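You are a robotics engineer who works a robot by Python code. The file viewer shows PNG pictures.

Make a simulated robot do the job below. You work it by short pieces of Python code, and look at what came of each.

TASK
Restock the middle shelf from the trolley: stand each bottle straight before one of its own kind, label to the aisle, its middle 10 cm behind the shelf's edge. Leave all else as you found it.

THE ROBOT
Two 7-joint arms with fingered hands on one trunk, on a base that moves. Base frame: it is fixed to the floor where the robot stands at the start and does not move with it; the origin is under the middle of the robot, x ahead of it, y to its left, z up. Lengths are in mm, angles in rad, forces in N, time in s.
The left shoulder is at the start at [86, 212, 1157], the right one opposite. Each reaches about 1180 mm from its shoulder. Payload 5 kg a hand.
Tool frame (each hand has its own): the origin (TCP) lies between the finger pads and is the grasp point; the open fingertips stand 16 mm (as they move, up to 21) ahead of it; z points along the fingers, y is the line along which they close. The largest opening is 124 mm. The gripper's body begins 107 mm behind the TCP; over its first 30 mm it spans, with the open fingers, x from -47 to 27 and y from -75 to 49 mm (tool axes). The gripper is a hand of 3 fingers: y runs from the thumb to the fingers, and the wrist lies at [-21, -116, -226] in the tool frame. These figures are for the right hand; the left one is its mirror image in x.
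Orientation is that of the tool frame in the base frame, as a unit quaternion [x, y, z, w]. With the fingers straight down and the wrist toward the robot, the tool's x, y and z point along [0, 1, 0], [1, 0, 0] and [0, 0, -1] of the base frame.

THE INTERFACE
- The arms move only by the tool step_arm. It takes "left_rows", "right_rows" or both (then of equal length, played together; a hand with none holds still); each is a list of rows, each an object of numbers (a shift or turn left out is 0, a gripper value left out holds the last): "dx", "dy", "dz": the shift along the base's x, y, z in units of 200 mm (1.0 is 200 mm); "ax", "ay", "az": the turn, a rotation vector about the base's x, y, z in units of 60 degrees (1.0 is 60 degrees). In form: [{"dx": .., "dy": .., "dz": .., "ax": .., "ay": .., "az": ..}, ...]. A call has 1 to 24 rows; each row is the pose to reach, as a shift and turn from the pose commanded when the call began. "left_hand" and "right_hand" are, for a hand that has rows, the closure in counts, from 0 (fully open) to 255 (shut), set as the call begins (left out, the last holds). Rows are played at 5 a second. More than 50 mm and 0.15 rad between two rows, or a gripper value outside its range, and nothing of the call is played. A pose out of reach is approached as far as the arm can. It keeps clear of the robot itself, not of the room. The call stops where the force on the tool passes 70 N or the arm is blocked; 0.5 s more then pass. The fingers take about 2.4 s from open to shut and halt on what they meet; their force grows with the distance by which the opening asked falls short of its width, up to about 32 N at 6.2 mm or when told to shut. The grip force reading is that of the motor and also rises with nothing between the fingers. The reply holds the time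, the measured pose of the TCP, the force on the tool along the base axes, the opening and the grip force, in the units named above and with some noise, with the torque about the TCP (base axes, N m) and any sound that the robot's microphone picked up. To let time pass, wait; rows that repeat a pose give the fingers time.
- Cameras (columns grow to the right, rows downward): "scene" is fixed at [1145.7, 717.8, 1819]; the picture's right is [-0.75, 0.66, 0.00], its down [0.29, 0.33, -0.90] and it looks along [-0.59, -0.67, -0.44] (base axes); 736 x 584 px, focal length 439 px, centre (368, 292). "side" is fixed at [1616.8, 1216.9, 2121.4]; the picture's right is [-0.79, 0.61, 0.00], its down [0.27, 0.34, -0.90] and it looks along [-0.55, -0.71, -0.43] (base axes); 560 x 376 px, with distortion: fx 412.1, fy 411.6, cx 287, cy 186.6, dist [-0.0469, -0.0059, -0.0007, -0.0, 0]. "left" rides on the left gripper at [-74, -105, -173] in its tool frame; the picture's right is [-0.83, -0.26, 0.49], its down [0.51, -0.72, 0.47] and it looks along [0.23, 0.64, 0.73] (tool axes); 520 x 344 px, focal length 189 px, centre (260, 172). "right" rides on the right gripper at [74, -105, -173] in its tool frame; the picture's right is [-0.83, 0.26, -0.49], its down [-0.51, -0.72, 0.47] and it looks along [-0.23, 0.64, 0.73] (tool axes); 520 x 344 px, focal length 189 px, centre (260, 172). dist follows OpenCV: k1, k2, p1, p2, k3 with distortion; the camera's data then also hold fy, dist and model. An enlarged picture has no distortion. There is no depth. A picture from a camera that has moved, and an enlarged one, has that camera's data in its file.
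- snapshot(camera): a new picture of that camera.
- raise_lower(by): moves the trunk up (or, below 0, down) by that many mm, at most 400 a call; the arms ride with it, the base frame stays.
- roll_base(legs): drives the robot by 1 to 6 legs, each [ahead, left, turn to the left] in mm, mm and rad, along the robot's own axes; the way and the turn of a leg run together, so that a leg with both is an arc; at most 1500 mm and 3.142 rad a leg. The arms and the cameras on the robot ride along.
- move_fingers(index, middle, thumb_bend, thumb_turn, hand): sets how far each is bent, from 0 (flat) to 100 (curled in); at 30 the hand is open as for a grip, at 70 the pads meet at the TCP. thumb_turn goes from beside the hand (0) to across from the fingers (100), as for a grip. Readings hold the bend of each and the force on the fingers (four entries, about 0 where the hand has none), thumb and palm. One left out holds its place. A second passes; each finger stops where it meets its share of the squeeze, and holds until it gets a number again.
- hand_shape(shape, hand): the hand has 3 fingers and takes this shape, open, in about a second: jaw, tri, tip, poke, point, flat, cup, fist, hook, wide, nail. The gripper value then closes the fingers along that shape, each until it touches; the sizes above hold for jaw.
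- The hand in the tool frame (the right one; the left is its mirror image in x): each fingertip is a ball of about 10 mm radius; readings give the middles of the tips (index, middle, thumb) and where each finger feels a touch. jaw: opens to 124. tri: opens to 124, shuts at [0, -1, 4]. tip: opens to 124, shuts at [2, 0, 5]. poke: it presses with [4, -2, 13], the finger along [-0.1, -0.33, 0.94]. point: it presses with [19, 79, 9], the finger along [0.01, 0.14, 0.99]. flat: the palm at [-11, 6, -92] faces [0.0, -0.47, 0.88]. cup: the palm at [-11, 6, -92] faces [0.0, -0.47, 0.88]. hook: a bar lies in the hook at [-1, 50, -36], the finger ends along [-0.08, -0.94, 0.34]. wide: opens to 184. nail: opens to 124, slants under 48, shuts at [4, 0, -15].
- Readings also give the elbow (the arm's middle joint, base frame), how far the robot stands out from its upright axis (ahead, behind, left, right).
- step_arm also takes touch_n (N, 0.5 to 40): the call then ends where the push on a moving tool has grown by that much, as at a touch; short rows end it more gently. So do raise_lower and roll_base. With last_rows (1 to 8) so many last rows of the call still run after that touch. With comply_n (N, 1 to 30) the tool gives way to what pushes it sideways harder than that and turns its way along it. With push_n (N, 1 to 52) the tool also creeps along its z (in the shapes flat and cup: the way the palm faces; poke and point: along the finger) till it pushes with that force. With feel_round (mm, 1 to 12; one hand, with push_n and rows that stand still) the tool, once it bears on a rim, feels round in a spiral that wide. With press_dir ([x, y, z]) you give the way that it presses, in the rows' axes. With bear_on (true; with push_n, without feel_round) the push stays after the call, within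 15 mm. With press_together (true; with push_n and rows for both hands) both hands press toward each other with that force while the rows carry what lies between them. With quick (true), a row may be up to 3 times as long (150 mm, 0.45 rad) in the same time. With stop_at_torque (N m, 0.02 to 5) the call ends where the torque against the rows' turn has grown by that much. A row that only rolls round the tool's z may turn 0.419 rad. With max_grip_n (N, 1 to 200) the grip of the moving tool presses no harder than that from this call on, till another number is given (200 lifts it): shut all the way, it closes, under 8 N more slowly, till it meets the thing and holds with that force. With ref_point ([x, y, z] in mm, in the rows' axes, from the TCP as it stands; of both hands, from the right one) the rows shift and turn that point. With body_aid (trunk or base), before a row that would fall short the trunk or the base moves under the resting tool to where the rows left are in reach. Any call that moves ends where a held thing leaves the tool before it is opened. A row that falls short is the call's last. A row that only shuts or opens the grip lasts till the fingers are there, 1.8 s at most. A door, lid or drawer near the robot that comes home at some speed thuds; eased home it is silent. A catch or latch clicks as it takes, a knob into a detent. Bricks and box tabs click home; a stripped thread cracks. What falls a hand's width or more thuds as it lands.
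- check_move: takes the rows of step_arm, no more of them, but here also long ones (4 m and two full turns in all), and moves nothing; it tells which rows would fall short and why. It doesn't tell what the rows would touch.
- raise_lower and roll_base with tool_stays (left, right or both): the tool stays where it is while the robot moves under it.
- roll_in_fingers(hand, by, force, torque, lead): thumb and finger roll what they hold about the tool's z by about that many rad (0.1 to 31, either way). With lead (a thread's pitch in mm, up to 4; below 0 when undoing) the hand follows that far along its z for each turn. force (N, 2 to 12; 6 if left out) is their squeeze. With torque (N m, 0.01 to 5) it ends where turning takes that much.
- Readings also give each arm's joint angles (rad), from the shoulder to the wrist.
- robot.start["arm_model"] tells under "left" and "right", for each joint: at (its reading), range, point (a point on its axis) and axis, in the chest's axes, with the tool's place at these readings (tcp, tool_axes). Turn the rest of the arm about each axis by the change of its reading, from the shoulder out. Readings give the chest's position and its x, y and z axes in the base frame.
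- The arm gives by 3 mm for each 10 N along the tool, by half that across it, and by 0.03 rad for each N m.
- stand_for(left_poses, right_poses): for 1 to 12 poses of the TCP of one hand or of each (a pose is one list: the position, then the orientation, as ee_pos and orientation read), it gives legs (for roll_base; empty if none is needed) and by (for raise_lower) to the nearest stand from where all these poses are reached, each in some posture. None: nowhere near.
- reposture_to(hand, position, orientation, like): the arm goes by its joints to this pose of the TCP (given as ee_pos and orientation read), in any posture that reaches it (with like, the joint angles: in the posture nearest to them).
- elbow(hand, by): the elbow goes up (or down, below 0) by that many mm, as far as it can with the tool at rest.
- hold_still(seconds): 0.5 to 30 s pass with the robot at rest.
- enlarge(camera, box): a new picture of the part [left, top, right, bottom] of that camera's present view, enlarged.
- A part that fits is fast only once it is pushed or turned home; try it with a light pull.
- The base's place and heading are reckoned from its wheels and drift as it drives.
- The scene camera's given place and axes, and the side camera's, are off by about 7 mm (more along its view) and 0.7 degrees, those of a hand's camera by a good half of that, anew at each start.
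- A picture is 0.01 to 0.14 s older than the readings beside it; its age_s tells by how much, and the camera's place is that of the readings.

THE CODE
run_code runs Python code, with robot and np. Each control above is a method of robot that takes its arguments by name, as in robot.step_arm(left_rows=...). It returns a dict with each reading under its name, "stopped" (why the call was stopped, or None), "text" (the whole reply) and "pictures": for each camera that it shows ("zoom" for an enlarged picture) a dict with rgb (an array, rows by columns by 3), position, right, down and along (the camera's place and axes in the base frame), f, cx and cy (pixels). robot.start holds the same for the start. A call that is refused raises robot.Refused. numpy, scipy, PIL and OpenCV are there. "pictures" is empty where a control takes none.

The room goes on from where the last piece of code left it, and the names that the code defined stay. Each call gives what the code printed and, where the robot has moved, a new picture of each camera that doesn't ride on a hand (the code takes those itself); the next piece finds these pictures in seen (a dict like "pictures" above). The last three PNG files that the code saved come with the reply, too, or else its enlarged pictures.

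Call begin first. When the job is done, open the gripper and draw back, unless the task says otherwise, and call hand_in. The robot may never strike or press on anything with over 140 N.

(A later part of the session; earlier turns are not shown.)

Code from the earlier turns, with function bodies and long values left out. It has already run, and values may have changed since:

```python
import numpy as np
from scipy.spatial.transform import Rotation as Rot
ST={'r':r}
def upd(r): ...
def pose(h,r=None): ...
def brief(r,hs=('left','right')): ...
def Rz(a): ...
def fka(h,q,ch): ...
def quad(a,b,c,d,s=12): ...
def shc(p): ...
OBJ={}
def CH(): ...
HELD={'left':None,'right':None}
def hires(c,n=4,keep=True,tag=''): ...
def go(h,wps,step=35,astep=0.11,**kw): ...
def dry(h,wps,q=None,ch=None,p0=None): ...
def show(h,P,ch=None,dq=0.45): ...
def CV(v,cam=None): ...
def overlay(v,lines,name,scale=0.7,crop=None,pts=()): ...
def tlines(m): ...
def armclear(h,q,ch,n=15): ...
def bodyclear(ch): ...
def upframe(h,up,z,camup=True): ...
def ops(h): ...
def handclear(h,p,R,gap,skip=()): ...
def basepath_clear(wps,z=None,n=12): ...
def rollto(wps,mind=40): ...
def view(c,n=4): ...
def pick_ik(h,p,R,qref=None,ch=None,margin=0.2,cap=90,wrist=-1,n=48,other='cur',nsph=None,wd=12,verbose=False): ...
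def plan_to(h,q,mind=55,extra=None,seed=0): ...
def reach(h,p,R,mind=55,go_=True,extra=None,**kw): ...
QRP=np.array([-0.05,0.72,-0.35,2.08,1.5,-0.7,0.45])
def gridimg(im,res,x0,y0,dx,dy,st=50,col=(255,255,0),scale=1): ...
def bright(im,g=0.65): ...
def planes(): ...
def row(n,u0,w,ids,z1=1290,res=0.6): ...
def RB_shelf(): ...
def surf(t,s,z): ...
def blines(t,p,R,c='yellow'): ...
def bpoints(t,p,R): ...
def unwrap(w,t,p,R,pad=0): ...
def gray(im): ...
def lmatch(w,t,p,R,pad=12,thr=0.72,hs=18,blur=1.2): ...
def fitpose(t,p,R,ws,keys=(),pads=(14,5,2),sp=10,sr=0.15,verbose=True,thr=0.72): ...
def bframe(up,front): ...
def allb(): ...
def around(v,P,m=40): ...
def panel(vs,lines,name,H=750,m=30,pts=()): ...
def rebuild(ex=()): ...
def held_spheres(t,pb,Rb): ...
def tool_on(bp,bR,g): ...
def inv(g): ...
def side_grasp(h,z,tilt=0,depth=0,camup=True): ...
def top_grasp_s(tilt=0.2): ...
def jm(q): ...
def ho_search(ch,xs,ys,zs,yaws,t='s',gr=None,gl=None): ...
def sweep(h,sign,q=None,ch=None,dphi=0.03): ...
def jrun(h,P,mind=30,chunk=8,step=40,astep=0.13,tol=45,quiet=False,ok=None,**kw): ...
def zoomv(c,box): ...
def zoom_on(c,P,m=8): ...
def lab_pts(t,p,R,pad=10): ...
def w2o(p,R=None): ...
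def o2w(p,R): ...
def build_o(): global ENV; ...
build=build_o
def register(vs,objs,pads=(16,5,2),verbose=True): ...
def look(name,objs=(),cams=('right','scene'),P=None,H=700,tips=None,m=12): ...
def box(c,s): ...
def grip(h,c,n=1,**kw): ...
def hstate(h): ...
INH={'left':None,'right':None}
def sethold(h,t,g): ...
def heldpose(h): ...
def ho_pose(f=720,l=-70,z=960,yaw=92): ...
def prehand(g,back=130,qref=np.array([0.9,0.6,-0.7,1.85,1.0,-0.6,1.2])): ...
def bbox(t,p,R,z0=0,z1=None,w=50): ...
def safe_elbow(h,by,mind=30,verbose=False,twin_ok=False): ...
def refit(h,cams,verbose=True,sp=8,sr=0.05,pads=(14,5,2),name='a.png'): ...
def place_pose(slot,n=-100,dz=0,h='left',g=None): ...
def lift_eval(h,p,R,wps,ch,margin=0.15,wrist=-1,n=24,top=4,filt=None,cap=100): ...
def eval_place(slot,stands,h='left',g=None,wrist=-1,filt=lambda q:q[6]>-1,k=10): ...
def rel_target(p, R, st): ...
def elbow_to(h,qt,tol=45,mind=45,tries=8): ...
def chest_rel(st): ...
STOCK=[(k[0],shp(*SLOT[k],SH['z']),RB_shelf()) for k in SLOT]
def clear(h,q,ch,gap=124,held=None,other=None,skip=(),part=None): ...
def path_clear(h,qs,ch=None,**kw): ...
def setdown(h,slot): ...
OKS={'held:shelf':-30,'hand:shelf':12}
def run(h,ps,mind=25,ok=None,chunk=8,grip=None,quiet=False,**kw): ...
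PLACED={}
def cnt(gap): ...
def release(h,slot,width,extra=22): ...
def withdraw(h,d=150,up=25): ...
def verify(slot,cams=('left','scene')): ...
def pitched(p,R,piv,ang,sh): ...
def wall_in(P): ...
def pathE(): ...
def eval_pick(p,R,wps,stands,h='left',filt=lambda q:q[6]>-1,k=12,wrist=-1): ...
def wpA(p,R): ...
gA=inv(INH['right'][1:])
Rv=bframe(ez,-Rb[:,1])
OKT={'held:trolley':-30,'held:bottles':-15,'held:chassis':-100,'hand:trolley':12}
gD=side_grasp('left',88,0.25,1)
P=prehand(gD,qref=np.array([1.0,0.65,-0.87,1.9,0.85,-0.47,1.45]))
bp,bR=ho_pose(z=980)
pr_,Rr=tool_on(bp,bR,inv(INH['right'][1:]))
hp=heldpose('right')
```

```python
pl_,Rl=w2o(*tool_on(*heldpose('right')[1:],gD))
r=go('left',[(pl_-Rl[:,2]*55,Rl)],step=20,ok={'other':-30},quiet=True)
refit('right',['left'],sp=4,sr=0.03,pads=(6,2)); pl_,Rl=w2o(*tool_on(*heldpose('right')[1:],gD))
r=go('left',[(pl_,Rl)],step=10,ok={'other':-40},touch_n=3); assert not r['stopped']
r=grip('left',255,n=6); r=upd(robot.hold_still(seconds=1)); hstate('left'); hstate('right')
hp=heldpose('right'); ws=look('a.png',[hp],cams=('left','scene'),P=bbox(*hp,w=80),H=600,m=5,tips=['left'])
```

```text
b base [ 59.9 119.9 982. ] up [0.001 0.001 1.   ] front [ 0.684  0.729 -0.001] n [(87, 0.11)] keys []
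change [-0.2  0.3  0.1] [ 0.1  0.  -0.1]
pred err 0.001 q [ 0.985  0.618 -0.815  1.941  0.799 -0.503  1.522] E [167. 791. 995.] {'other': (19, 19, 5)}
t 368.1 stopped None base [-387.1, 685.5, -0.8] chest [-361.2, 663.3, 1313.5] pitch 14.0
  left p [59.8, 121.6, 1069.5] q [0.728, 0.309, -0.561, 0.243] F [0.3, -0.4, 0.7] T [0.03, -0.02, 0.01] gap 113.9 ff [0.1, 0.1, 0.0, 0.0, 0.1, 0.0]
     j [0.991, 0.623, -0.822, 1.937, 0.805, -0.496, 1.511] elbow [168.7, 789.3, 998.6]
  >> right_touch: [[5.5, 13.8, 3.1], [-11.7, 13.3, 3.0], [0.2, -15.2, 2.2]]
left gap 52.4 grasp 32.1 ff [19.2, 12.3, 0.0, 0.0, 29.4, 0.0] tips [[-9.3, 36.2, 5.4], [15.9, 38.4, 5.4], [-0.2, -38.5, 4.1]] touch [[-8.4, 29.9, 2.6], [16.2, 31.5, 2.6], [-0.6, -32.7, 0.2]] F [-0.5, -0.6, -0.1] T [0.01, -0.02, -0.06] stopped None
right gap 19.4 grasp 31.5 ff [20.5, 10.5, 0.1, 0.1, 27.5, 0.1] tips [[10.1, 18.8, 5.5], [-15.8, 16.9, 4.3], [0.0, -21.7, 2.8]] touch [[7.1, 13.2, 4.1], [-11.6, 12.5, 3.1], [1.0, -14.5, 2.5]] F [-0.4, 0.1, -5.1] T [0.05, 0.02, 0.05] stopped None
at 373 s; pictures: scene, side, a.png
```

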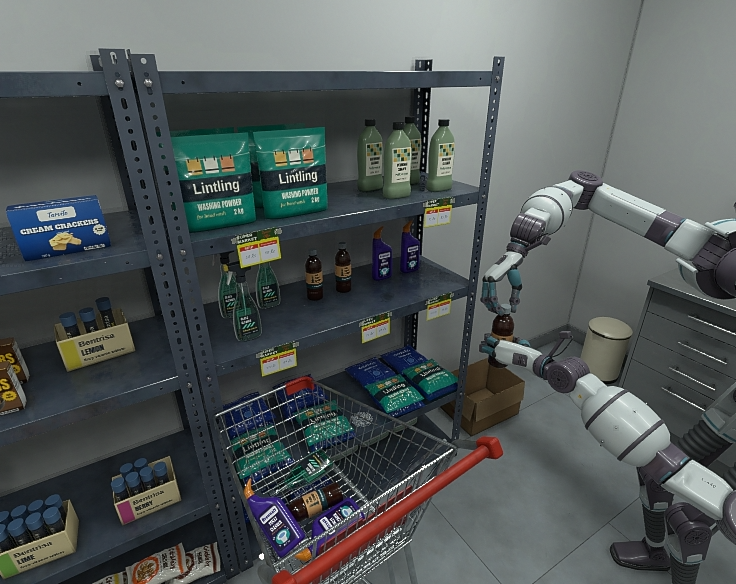

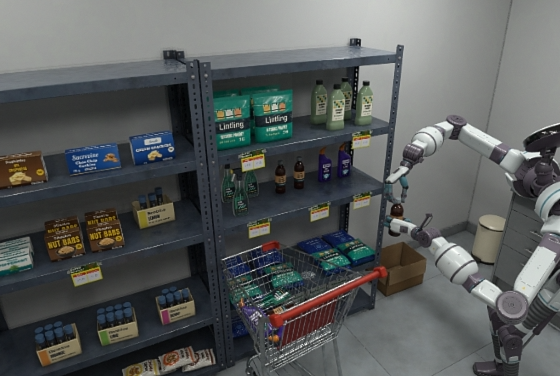

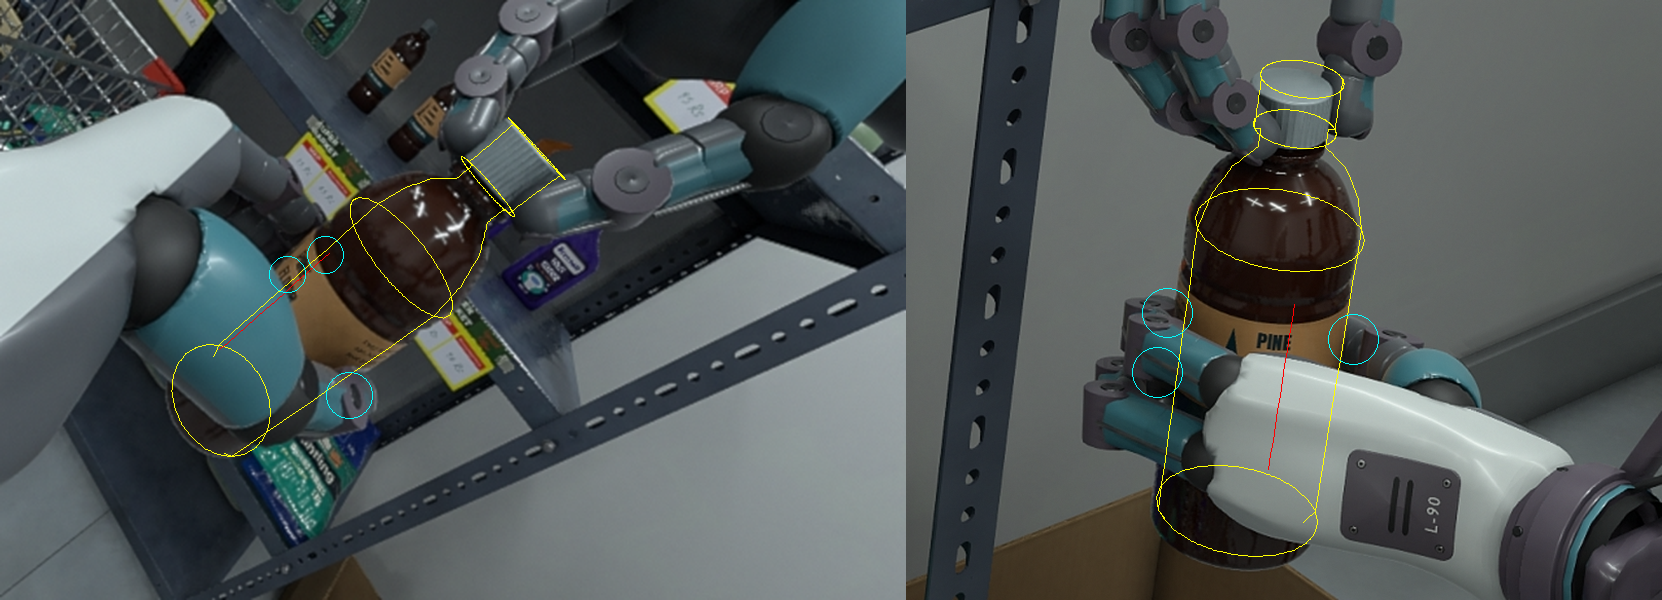

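```python
hp=heldpose('right'); sethold('left','b',tool_on(*inv(o2w(*pose('left'))),hp[1:]))
r=grip('right',185,n=3); r=upd(robot.hold_still(seconds=0.6)); hstate('left'); assert r['left_finger_gap']>45
r=grip('right',120,n=2); HELD['right']=None; INH['right']=None
p,R=pose('right'); r=go('right',[(p-R[:,2]*60,R),(p+Rz(-0.79)@[-30,-200,110],R)],step=20,ok={'other':-15},quiet=True); hstate('left')
hp=heldpose('left'); ws=look('a.png',[hp],cams=('left','scene'),P=bbox(*hp,w=80),H=600,m=5,tips=['left'])
GP=[(x,y,th,z) for x in (-550,-450,-350,-250,-150,-50) for y in (250,350,450,550) for th in (-0.3,-0.6,-0.8,-1.1,-1.4) for z in (1311,)]
for s in ('b1','b2','p1','p2'): eval_place(s,GP,k=6)
```

```text
left gap 51.8 grasp 32.0 ff [18.6, 12.6, 0.0, 0.0, 30.0, 0.0] tips [[-9.3, 36.2, 5.4], [15.9, 38.4, 5.4], [0.7, -38.5, 4.1]] touch [[-8.8, 30.5, 2.9], [17.1, 31.2, 3.9], [1.1, -31.8, -0.8]] F [0.4, -0.6, -0.6] T [-0.03, 0.04, 0.02] stopped None
left gap 51.3 grasp 32.1 ff [19.7, 12.0, 0.0, 0.0, 30.1, 0.1] tips [[-8.3, 35.6, 4.6], [15.9, 38.4, 5.4], [0.5, -37.6, 4.3]] touch [[-7.5, 30.3, 3.5], [16.2, 31.0, 4.5], [1.0, -32.3, 0.1]] F [0.4, 0.4, -5.1] T [-0.02, 0.03, -0.02] stopped None
b1 (-550, 250, -0.6, 1311) 283 150 0.48 [ 1.445  0.083 -0.771  0.823  0.724 -0.322  1.387] [ 1.264  0.466 -0.711  1.317  0.832 -0.459  1.42 ] [ -19.  161. 1102.]
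b1 (-550, 250, -0.8, 1311) 294 136 0.48 [ 1.218  0.075 -0.11   1.062  0.539 -0.575  1.023] [ 0.986  0.316 -0.004  1.465  0.742 -0.778  1.016] [ -70.  106. 1018.]
b1 (-550, 250, -1.1, 1311) 324 129 0.7 [ 1.031  0.295  0.172  1.317  0.507 -0.693  1.064] [ 0.746  0.487  0.358  1.634  0.767 -0.84   1.044] [-67.  87. 968.]
b1 (-550, 250, -1.4, 1311) 301 128 0.78 [ 0.773  0.52   0.471  1.486  0.558 -0.737  1.142] [ 0.405  0.605  0.779  1.735  0.859 -0.835  1.076] [-52.  87. 944.]
b1 (-550, 350, -0.8, 1311) 382 151 0.47 [ 1.497  0.071 -0.512  0.581  0.741 -0.277  1.151] [ 1.179  0.41  -0.397  1.249  0.705 -0.544  1.308] [ -38.  150. 1130.]
b1 (-550, 350, -1.1, 1311) 407 138 0.64 [ 1.224  0.241  0.086  1.001  0.463 -0.541  1.049] [ 0.914  0.433  0.222  1.458  0.656 -0.763  1.069] [ -62.  117. 1030.]
b2 (-550, 250, -0.6, 1311) 283 146 0.5 [ 1.198  0.096 -0.668  1.308  0.258 -0.58   1.709] [ 1.05   0.469 -0.604  1.708  0.484 -0.65   1.691] [ -64.  203. 1004.]
b2 (-550, 250, -0.8, 1311) 294 134 0.49 [ 1.016  0.092 -0.25   1.468  0.265 -0.704  1.397] [ 0.798  0.382 -0.119  1.829  0.532 -0.816  1.374] [-114.  155.  946.]
b2 (-550, 250, -1.1, 1311) 324 125 0.54 [ 0.856  0.176  0.151  1.669  0.288 -0.818  1.249] [ 0.577  0.373  0.363  1.977  0.586 -0.932  1.225] [-142.  112.  907.]
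b2 (-550, 350, -0.6, 1311) 374 161 0.45 [ 1.526  0.05  -1.157  0.942  0.122 -0.396  2.322] [ 1.433  0.496 -1.148  1.498  0.22  -0.509  2.323] [ -23.  235. 1128.]
b2 (-550, 350, -0.8, 1311) 382 147 0.51 [ 1.232  0.107 -0.514  1.156  0.168 -0.545  1.704] [ 1.011  0.454 -0.445  1.638  0.379 -0.682  1.694] [ -68.  206. 1020.]
b2 (-550, 350, -1.1, 1311) 407 133 0.53 [ 1.019  0.125  0.077  1.408  0.193 -0.702  1.286] [ 0.74   0.327  0.219  1.812  0.449 -0.877  1.266] [-137.  143.  950.]
p1 (-550, 350, -0.6, 1311) 374 155 0.46 [ 1.297  0.062 -1.096  1.47  -0.126 -0.813  2.368] [ 1.19   0.458 -1.042  1.955 -0.01  -0.899  2.345] [ -61.  269. 1033.]
p1 (-550, 450, -0.8, 1311) 473 156 0.46 [ 1.306  0.064 -0.939  1.281 -0.185 -0.765  2.343] [ 1.138  0.444 -0.885  1.84  -0.055 -0.92   2.302] [ -81.  273. 1040.]
p1 (-550, 450, -1.1, 1311) 495 141 0.46 [ 0.988  0.059 -0.274  1.518 -0.228 -0.796  1.813] [ 0.709  0.297 -0.164  2.015 -0.012 -0.967  1.755] [-181.  232.  937.]
p1 (-550, 550, -1.1, 1311) 587 153 0.5 [ 1.232  0.099 -0.517  1.156 -0.287 -0.697  2.136] [ 0.945  0.403 -0.445  1.77  -0.095 -0.917  2.057] [-136.  268. 1020.]
p1 (-550, 550, -1.4, 1311) 595 140 0.52 [ 1.02   0.117  0.071  1.408 -0.271 -0.729  1.696] [ 0.689  0.259  0.176  1.94  -0.036 -0.946  1.619] [-221.  229.  950.]
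p1 (-450, 550, -1.1, 1311) 556 153 0.47 [ 1.222  0.069 -0.673  1.252 -0.377 -0.847  2.299] [ 0.96   0.37  -0.607  1.87  -0.235 -1.067  2.203] [ -54.  263. 1013.]
p2 (-550, 550, -1.1, 1311) 587 120 0.46 [ 1.163  0.057 -0.695  1.376 -0.416 -0.941  2.3  ] [ 0.911  0.338 -0.632  1.969 -0.299 -1.15   2.203] [-169.  276.  991.]
p2 (-450, 550, -1.1, 1311) 556 121 0.45 [ 1.261  0.05  -0.963  1.39  -0.415 -1.119  2.521] [ 1.06   0.347 -0.934  2.    -0.375 -1.358  2.43 ] [ -66.  250. 1022.]
p2 (-550, 450, -0.8, 1311) 473 122 0.43 [ 1.28   0.03  -1.116  1.502 -0.289 -1.038  2.498] [ 1.141  0.385 -1.077  2.054 -0.226 -1.205  2.448] [-102.  267. 1026.]
p2 (-250, 550, -1.4, 1311) 445 115 0.38 [ 1.098 -0.018 -0.759  1.49  -0.694 -1.324  2.445] [ 0.851  0.15  -0.802  2.072 -0.74  -1.572  2.289] [ -7. 192. 967.]
p2 (-550, 550, -1.4, 1311) 595 116 0.38 [ 0.942  0.133 -0.226  1.599 -0.465 -0.944  2.027] [ 0.622  0.29  -0.124  2.135 -0.313 -1.128  1.935] [-229.  257.  926.]
p2 (-350, 550, -1.4, 1311) 529 116 0.37 [ 1.205  0.251 -0.907  1.574 -0.459 -1.354  2.575] [ 0.997  0.482 -0.894  2.144 -0.479 -1.619  2.504] [  20.  188. 1008.]
at 381 s; pictures: scene, side, a.png
```

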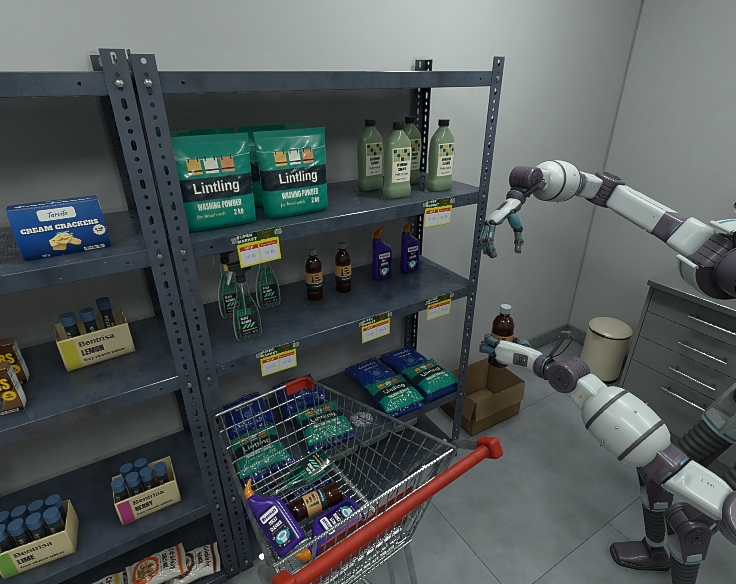

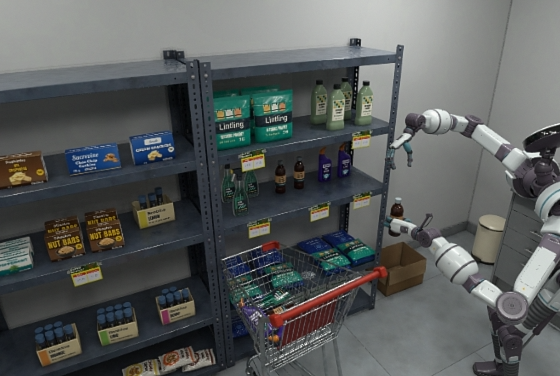

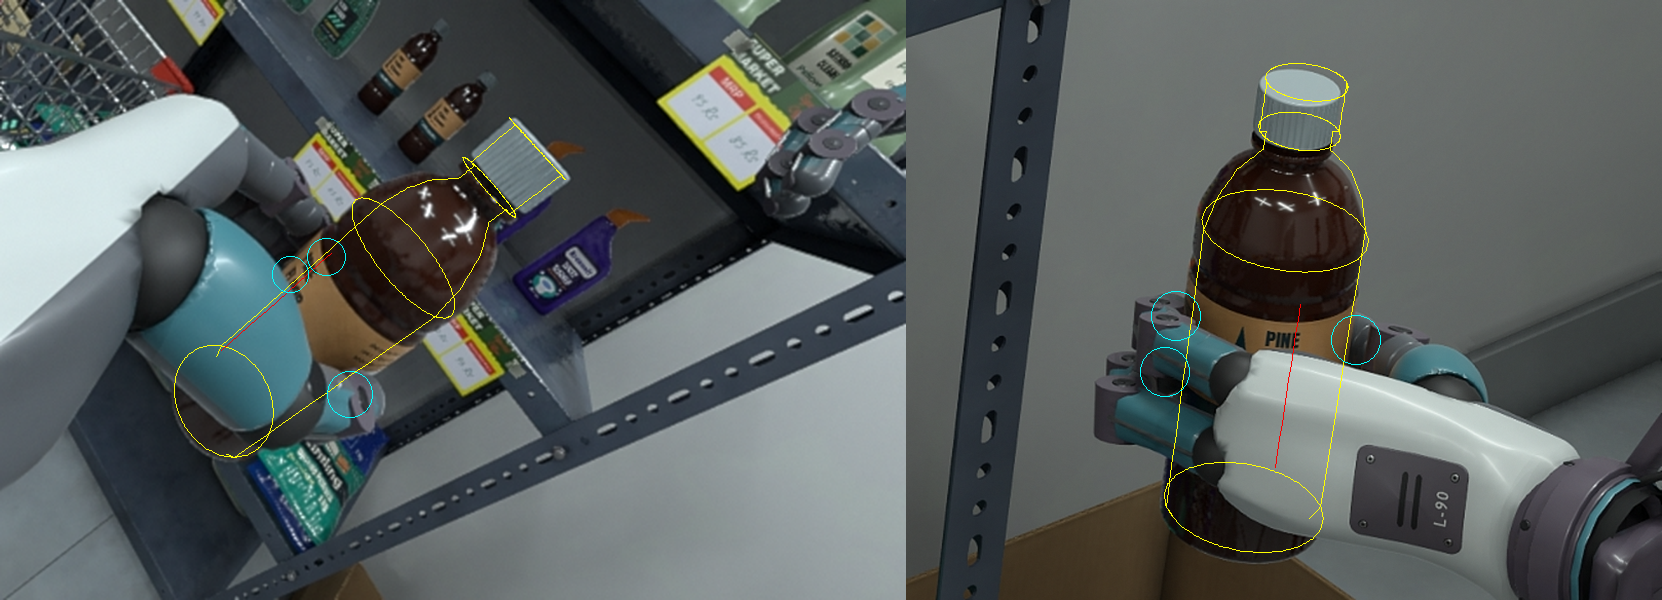

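```python
OBJ['furn']=np.concatenate([quad([-1205,140,0],[-1100,1400,0],[-1100,1400,960],[-1205,140,960],25),quad([-1205,140,960],[-1100,1400,960],[-1700,1400,960],[-1800,190,960],30),quad([-1205,140,0],[-1800,190,0],[-1800,190,960],[-1205,140,960],30),
  quad([-440,-260,0],[-860,-180,0],[-860,-180,300],[-440,-260,300],25),quad([-440,-260,300],[-860,-180,300],[-920,-520,300],[-500,-600,300],25)]); build()
P=plan_to('right',QRP,mind=80); show('right',P); r=jrun('right',P,chunk=6,mind=45,quiet=True); print(elbow_to('right',QRP,tol=60)); brief(ST['r'],('right',)); hstate('left')
def plan_stand(slot,st,npre=170,dz=25):
    ch=chest_rel(st); pz,Rz_=w2o(*place_pose(slot)); p2,_=w2o(*place_pose(slot,npre,dz))
    b=lift_eval('left',pz,Rz_,[(p2,Rz_)],ch,n=72,top=12,filt=lambda q:q[6]>-1); k=fka('left',b[3],CH()); print(st,b,'now:',k['p'].round(),k['E'].round()); return b[3]
for st in [(-450,370,-0.8),(-450,370,-0.95),(-480,330,-0.8),(-400,400,-0.9)]: plan_stand('b1',st)
```

```text
[ 2.144  1.071 -1.475  1.84   1.8   -1.033  0.459] E [-611.   38. 1364.] W [-184.    2. 1478.] p [ -29.   51. 1283.] 113
[ 1.842  0.992 -1.131  1.884  1.686 -0.965  0.372] E [-572.   27. 1295.] W [-159.   30. 1455.] p [  23.   94. 1289.] 97
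[ 1.539  0.912 -0.786  1.928  1.573 -0.897  0.285] E [-551.   33. 1210.] W [-164.   38. 1426.] p [  47.  109. 1303.] 88
[ 1.237  0.833 -0.442  1.972  1.459 -0.829  0.198] E [-552.   62. 1118.] W [-202.   23. 1385.] p [  36.   81. 1314.] 97
[ 0.868  0.851 -0.194  2.097  1.415 -0.773  0.177] E [-623.  119. 1043.] W [-269.   33. 1294.] p [ -25.   76. 1232.] 84
[ 0.5    0.868  0.055  2.222  1.37  -0.717  0.155] E [-707.  188. 1006.] W [-345.   60. 1227.] p [-100.   79. 1163.] 108
[ 0.226  0.795 -0.145  2.152  1.434 -0.709  0.301] E [-748.  272.  965.] W [-335.  122. 1022.] p [-114.  205.  927.] 111
[-0.048  0.721 -0.346  2.082  1.499 -0.7    0.448] E [-799.  369.  954.] W [-382.  262.  849.] p [-188.  402.  761.] 206
[-0.05  0.72 -0.35  2.08  1.5  -0.7   0.45] E [-799.  369.  954.] W [-382.  264.  847.] p [-189.  405.  760.] 203
  elbow [-798.  357.  960.] off 13
True
t 398.4 stopped None base [-387.1, 685.5, -0.8] chest [-361.5, 662.1, 1314.2] pitch 14.1
  right p [-186.8, 405.6, 758.8] q [0.747, 0.285, 0.434, -0.415] F [-0.3, 0.2, 0.9] T [0.02, -0.02, -0.01] gap 63.2 ff [0.0, 0.0, 0.1, 0.0, 0.0, 0.0]
     j [-0.03, 0.744, -0.387, 2.072, 1.515, -0.665, 0.452] elbow [-797.9, 357.3, 960.1]
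  >> left_touch: [[-7.6, 29.0, 3.4], [15.4, 30.4, 3.2], [0.1, -33.3, 0.3]]
left gap 51.7 grasp 31.7 ff [19.7, 12.5, 0.0, 0.0, 30.6, 0.1] tips [[-8.3, 35.6, 4.6], [16.0, 36.9, 5.3], [-0.5, -39.2, 4.2]] touch [[-7.6, 29.0, 3.4], [15.4, 30.4, 3.2], [0.1, -33.3, 0.3]] F [0.0, 0.0, -5.0] T [-0.03, 0.0, -0.02] stopped None
(-450, 370, -0.8) (np.float64(153.50337798574293), np.float64(0.4744289732324201), array([ 1.354,  0.073, -0.604,  0.915,  0.214, -0.419,  1.738]), array([ 1.056,  0.578, -0.525,  1.611,  0.473, -0.613,  1.742])) now: [ 395.  125. 1121.] [ 181.  762. 1013.]
(-450, 370, -0.95) (np.float64(143.59067401990802), np.float64(0.46603119768682394), array([ 1.199,  0.065, -0.16 ,  1.085,  0.214, -0.538,  1.366]), array([ 0.837,  0.416, -0.02 ,  1.704,  0.532, -0.79 ,  1.345])) now: [ 470.  248. 1121.] [105. 763. 936.]
(-480, 330, -0.8) (np.float64(147.76738308819822), np.float64(0.48162225941084286), array([ 1.28 ,  0.08 , -0.428,  0.997,  0.331, -0.466,  1.473]), array([ 0.967,  0.527, -0.318,  1.613,  0.624, -0.659,  1.467])) now: [ 425.  165. 1121.] [156. 765. 984.]
(-400, 400, -0.9) (np.float64(151.0188679555843), np.float64(0.46574353252714046), array([ 1.259,  0.064, -0.434,  1.038,  0.065, -0.51 ,  1.726]), array([ 0.917,  0.511, -0.328,  1.728,  0.362, -0.731,  1.705])) now: [ 400.  171. 1121.] [141. 771. 968.]
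at 398 s; pictures: scene, side
```

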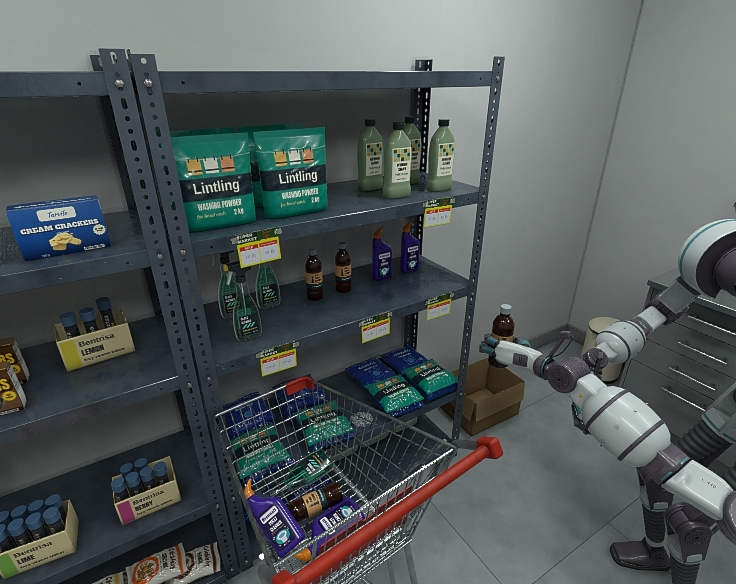

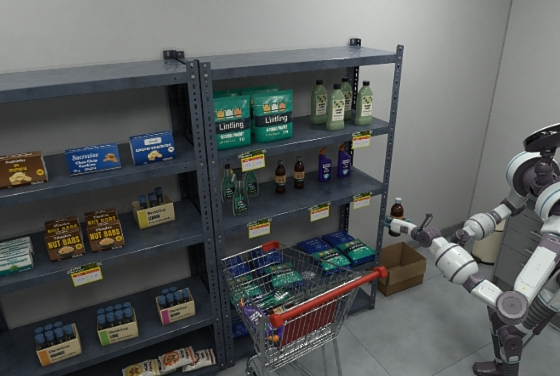

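```python
STB=(-450,350,-0.8); pp,Rp=rel_target(*place_pose('b2',220,40),STB); print(pp)
r=go('left',[(pp,Rp)],step=25,astep=0.08,chunk=12,mind=40)
r=rollto([(STB[0],STB[1],ST['r']['robot x, y, heading'][2])],mind=70); build()
r=go('left',[w2o(*place_pose('b1',150,30))],step=22,astep=0.07,mind=40,quiet=True)
def reg_shelf(n=3,pads=(30,8,2),name='b.png'):
    v=hires('left',n,keep=False); register([v],STOCK+list(PLACED.values()),pads=pads)
    overlay(CV(v),[l for o in STOCK+list(PLACED.values()) for l in blines(*o)],name,0.7)
reg_shelf()
refit('left',['left','scene'],sp=3,sr=0.03,pads=(8,3,2))
hp=heldpose('left'); ws=look('a.png',[hp],cams=('left','scene'),P=bbox(*hp,w=50),H=700,m=3,tips=['left']); print(shc(hp[1]),RB_shelf().T@hp[2])
```

```text
[ 277.863  217.505 1136.482]
pred err 0.000 q [ 0.802  0.647 -0.39   2.046  0.337 -0.812  1.879] E [141. 848. 970.] {'hand:trolley': (106, 34, 9), 'held:trolley': (137, 35, 9)}
t 401.0 stopped None base [-387.1, 685.5, -0.8] chest [-361.5, 661.9, 1313.9] pitch 14.1
  left p [281.2, 218.9, 1136.4] q [0.611, 0.503, -0.468, 0.393] F [0.4, -1.0, -5.6] T [-0.03, 0.04, 0.01] gap 51.6 ff [19.6, 12.0, 0.0, 0.1, 30.0, 0.0]
     j [0.805, 0.653, -0.386, 2.039, 0.356, -0.806, 1.868] elbow [141.6, 854.1, 969.0]
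  >> left_touch: [[-8.1, 29.0, 3.3], [16.4, 30.0, 3.5], [0.4, -33.6, 0.4]]
{'left': (117, 'hand:trolley', 19, [-392.82, 655.0, -0.8]), 'right': (141, 'hand:shelf', 14, [-450.0, 350.0, -0.8]), 'body': (347, [-450.0, 350.0, -0.8])}
stand 15 [-443.6, 350.3, -0.798]
stand 15 [-2.453 -8.455 18.812] dz -0.8 shift at objects [8.7 6.5 0. ] [(65, 0.94), (114, 0.73), (143, 0.58), (181, 0.64)]
b base [ 334.4 -203.5 1040.2] up [0.007 0.039 0.999] front [ 0.108  0.993 -0.04 ] n [(33, 0.12), (20, 0.09)] keys []
change [-0.1  4.4  0.5] [-2.3  0.3  3.1]
[-318.048  156.206 1040.219] [[ 0.998 -0.064 -0.   ]
 [ 0.064  0.997 -0.04 ]
 [ 0.003  0.04   0.999]]
at 406 s; pictures: scene, side, b.png, a.png
```

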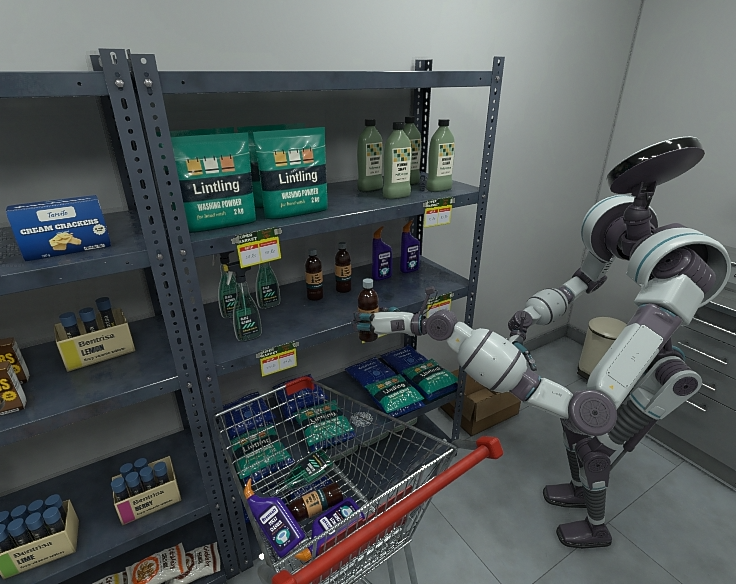

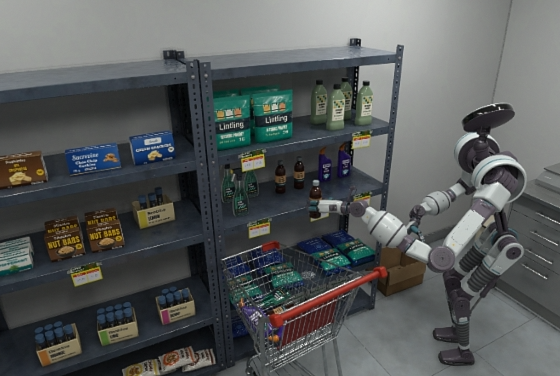

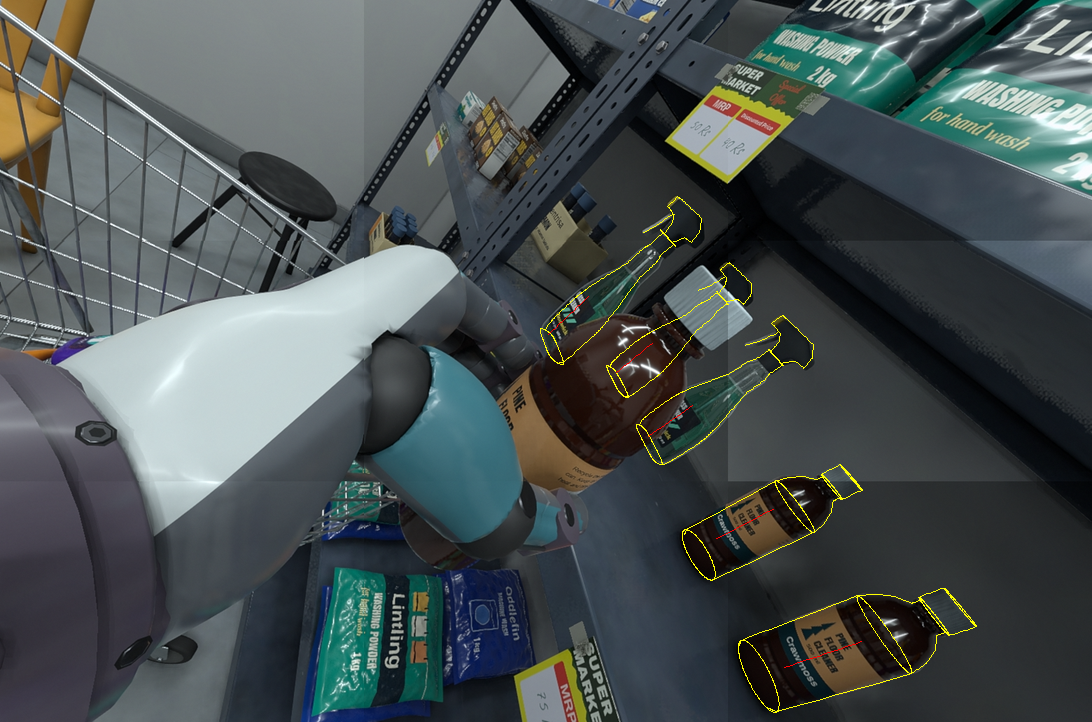

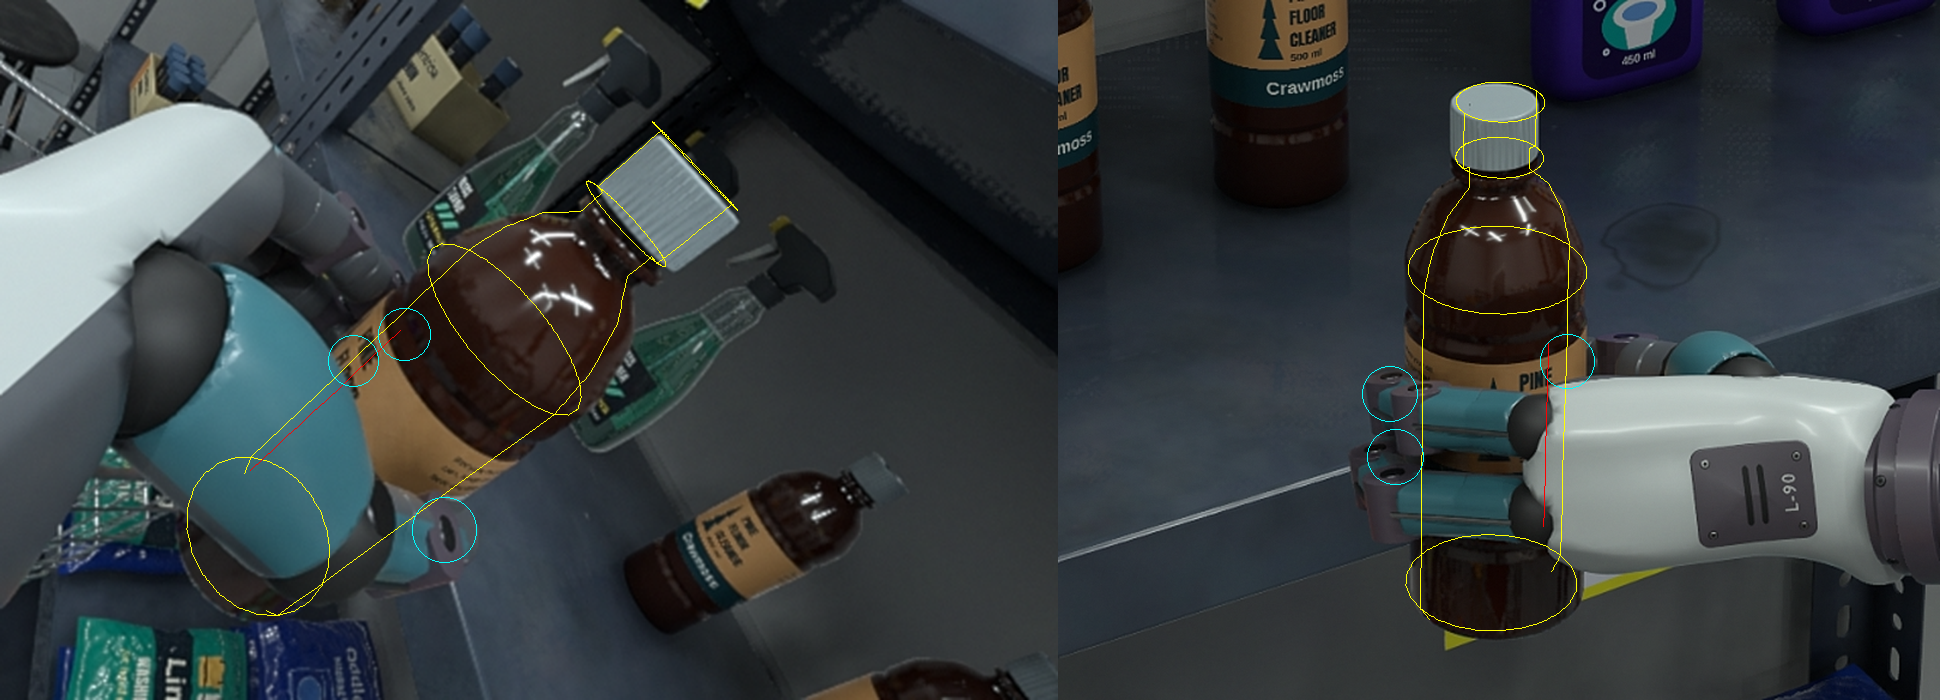

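```python
print(hstate('left'))
hp=heldpose('left'); print(hp)
```

```text
left gap 51.7 grasp 32.2 ff [19.3, 11.9, 0.1, 0.0, 29.8, 0.0] tips [[-7.6, 35.4, 5.3], [16.0, 36.9, 5.3], [-0.5, -39.2, 4.2]] touch [[-8.1, 29.2, 3.0], [15.8, 30.2, 2.4], [0.8, -33.8, 0.4]] F [0.0, -0.5, -5.8] T [0.02, 0.02, -0.01] stopped None
None
('b', array([ 334.422, -203.5  , 1040.219]), array([[-0.994, -0.108,  0.007],
       [ 0.108, -0.993,  0.039],
       [ 0.003,  0.04 ,  0.999]]))
at 406 s; pictures: none, as the robot has not moved
```

```python
p1_=w2o(*place_pose('b1',40,12)); p2_=w2o(*place_pose('b1',-100,10))
print(dry('left',[p1_,p2_]))
r=go('left',[p1_],step=25,ok=OKS,touch_n=4)
hp=heldpose('left'); print(shc(hp[1]))
look('a.png',[hp]+STOCK,cams=('left','scene','side'),P=bbox(*hp,w=120),H=600,m=3)
```

```text
err 0.000 q [ 1.365  0.125 -0.656  0.982  0.38  -0.474  1.625] E [  64.  187. 1077.] {'hand:shelf': (70, 31, 7), 'held:shelf': (-3, 35, 7), 'hand:stock': (94, 27, 8), 'held:stock': (76, 35, 8)}
[ 1.365  0.125 -0.656  0.982  0.38  -0.474  1.625]
pred err 0.000 q [ 1.196  0.384 -0.613  1.38   0.469 -0.594  1.641] E [ 107.  318. 1027.] {'hand:shelf': (78, 31, 4), 'held:shelf': (16, 35, 4)}
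t 412.2 stopped None base [-443.7, 350.0, -0.798] chest [-420.6, 326.2, 1314.3] pitch 14.1
  left p [300.7, -325.7, 1108.7] q [0.635, 0.494, -0.464, 0.37] F [-0.1, -0.3, -4.6] T [0.02, 0.01, -0.01] gap 51.1 ff [20.5, 12.0, 0.0, 0.0, 31.2, 0.0]
     j [1.185, 0.382, -0.602, 1.396, 0.456, -0.607, 1.642] elbow [104.8, 322.6, 1025.0]
  >> left_touch: [[-7.0, 30.1, 3.5], [16.0, 29.9, 3.0], [0.4, -31.9, -0.8]]
[-322.575   42.938 1021.975]
at 412 s; pictures: scene, side
```

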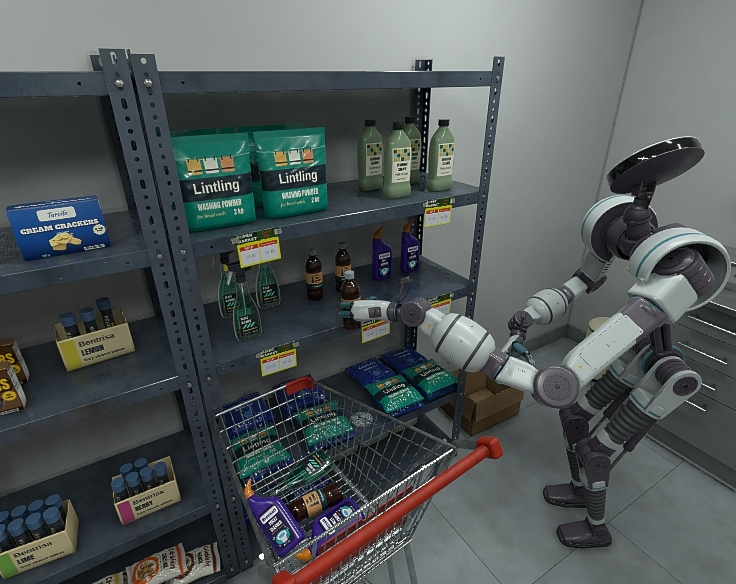

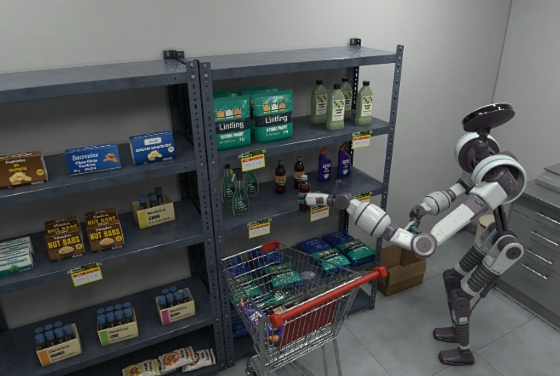

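```python
p2_=w2o(*place_pose('b1',-101,12))
r=go('left',[p2_],step=15,ok=OKS,touch_n=4)
hp=heldpose('left'); print(shc(hp[1]))
pf,Rf=refit('left',('left','scene'))
hp=heldpose('left'); print(shc(hp[1]), RB_shelf().T@hp[2])
ws=look('a.png',[hp],cams=('left','scene'),P=bbox(*hp,w=70),H=700,m=3)
```

```text
pred err 0.000 q [ 1.365  0.121 -0.65   0.981  0.38  -0.477  1.619] E [  63.  185. 1077.] {'hand:shelf': (72, 31, 7), 'held:shelf': (-1, 35, 2), 'hand:stock': (93, 27, 9), 'held:stock': (75, 35, 9)}
t 418.9 stopped None base [-443.7, 350.0, -0.798] chest [-420.5, 325.9, 1314.0] pitch 14.1
  left p [276.3, -466.4, 1107.1] q [0.637, 0.488, -0.468, 0.371] F [0.8, 0.7, -4.4] T [0.02, -0.01, -0.01] gap 50.8 ff [19.3, 12.3, 0.1, 0.1, 30.4, 0.0]
     j [1.365, 0.124, -0.653, 0.983, 0.386, -0.468, 1.614] elbow [65.1, 185.2, 1078.6]
  >> left_touch: [[-6.5, 29.1, 3.2], [15.9, 29.9, 3.6], [1.0, -32.6, -0.2]]
[-319.417 -100.58  1020.325]
b base [ 289.  -451.2 1018.9] up [-0.005 -0.048  0.999] front [0.207 0.977 0.048] n [(30, 0.08)] keys []
change [-0.1  0.8 -1.5] [ 3.1  0.  -1.8]
[-320.352  -95.631 1018.932] [[ 0.999  0.036 -0.003]
 [-0.036  0.998  0.048]
 [ 0.005 -0.048  0.999]]
at 419 s; pictures: scene, side, a.png
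```

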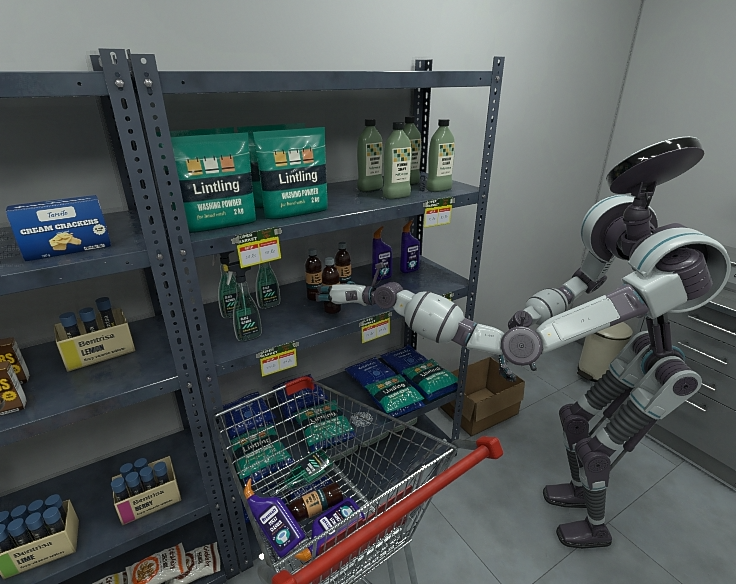

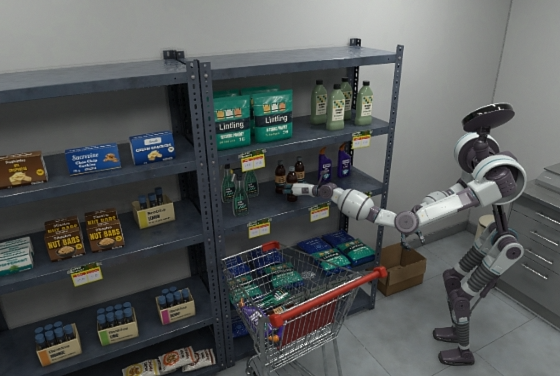

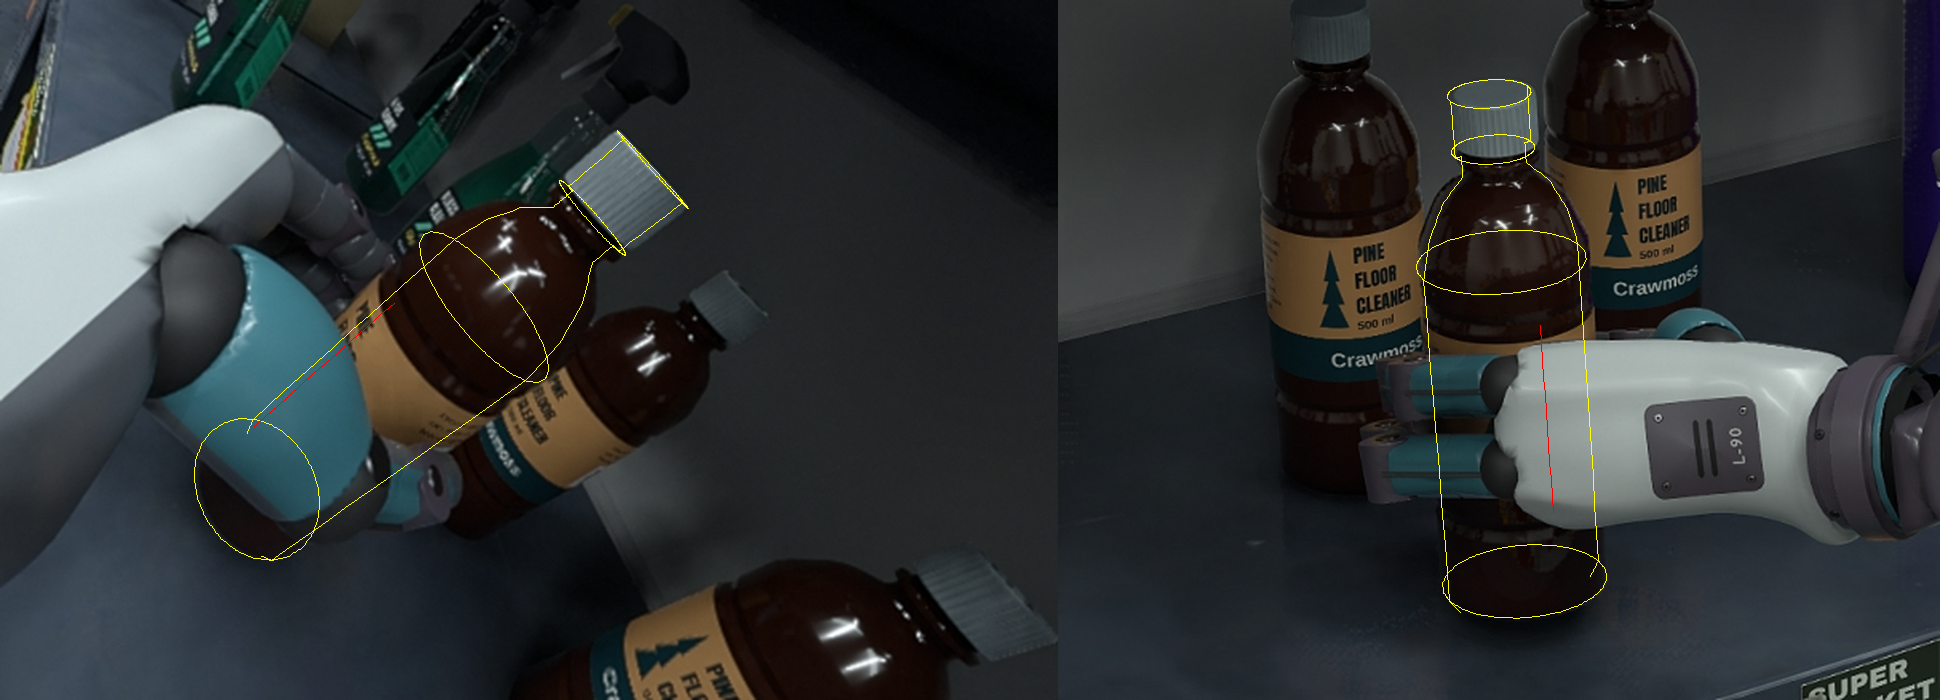

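```python
t,p,R=heldpose('left'); c=p+R[:,2]*88
rv=Rot.from_rotvec(RB_shelf()@np.array([0.028,0,0])).as_matrix()
for sg in (1,-1):
    R2=Rot.from_rotvec(RB_shelf()@np.array([0.028*sg,0,0])).as_matrix()@R
    if R2[2,2]>R[2,2]: break
print(RB_shelf().T@R2)
sethold('left','b',tool_on(*inv(o2w(*pose('left'))),(c-R2[:,2]*88,R2)))
r=setdown('left','b1')
```

```text
[[ 0.999  0.036 -0.003]
 [-0.036  0.999  0.02 ]
 [ 0.004 -0.02   1.   ]]
TOUCH at [275.0, -467.0, 1097.0] F [-0.2, 0.6, -2.5] stopped in row 10 (l of 14 rows left 0
mean force [0.04, 0.62, -2.42] T [-0.03, 0.0, 0.0] bottle [-321.2 -100.9 1008.7] up [-0.001  0.001  1.   ]
at 423 s; pictures: scene, side
```

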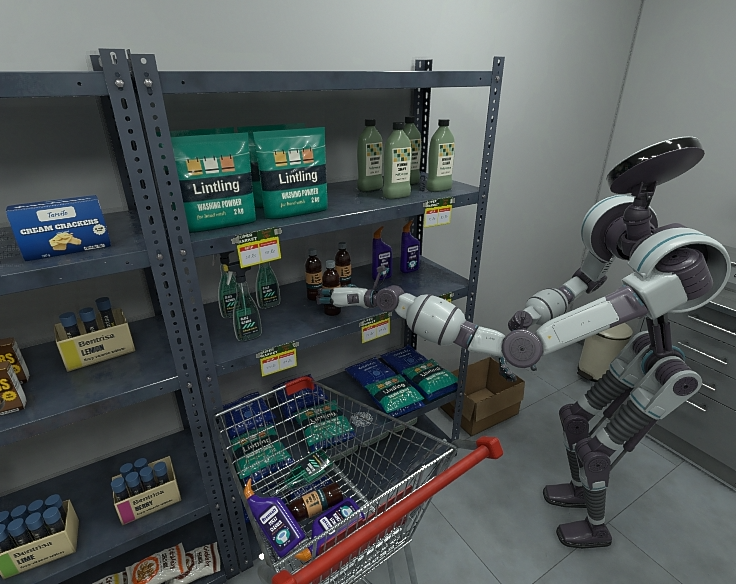

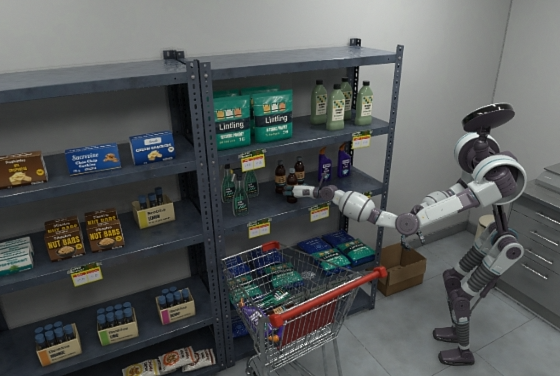

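```python
p,R=pose('left')
r=go('left',[(p+[0,0,-1.0],R)],step=0.5,ok=OKS,quiet=True,touch_n=4)
r=upd(robot.hold_still(seconds=0.6)); print(r['left_mean force'])
release('left','b1',60,extra=30)
withdraw('left')
verify('b1')
```

```text
[0.1, -0.6, -1.45]
left gap 56.0 grasp 9.4 ff [5.1, 3.3, 0.0, 0.1, 8.2, 0.0] tips [[-9.9, 37.4, 5.4], [16.1, 37.8, 5.9], [-0.3, -38.9, 3.4]] touch [[-8.3, 28.3, 3.6], [15.9, 32.1, 2.8], [0.6, -31.9, 0.4]] F [-0.2, -2.0, 0.0] T [0.02, 0.01, -0.03] stopped None
left gap 90.5 grasp 0.1 ff [0.1, 0.0, 0.0, 0.1, 0.0, 0.0] tips [[-8.3, 55.5, 4.6], [16.0, 55.5, 5.1], [0.2, -56.2, 4.1]] touch None F [0.0, -0.4, -0.8] T [-0.01, 0.0, 0.01] stopped None
pred err 0.000 q [ 1.16   0.363 -0.55   1.425  0.397 -0.621  1.659] E [  97.  318. 1014.] {'hand:shelf': (68, 31, 0)}
t 432.9 stopped None base [-443.7, 350.1, -0.798] chest [-420.6, 326.7, 1313.7] pitch 14.1
  left p [302.2, -319.5, 1119.7] q [0.624, 0.495, -0.465, 0.387] F [-0.4, 1.0, 0.1] T [0.0, 0.02, 0.02] gap 90.6 ff [0.0, 0.1, 0.1, 0.0, 0.1, 0.0]
     j [1.162, 0.367, -0.559, 1.426, 0.393, -0.62, 1.674] elbow [98.0, 321.7, 1012.3]
b base [ 286.5 -454.6 1010.5] up [-0.001  0.002  1.   ] front [ 0.166  0.986 -0.002] n [(137, 0.18), (120, 0.58)] keys []
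b1 lateral -1.4 depth 99.2 base z 1010.5 tilt 0.1 yaw 0.3
at 433 s; pictures: scene, side, a.png
```

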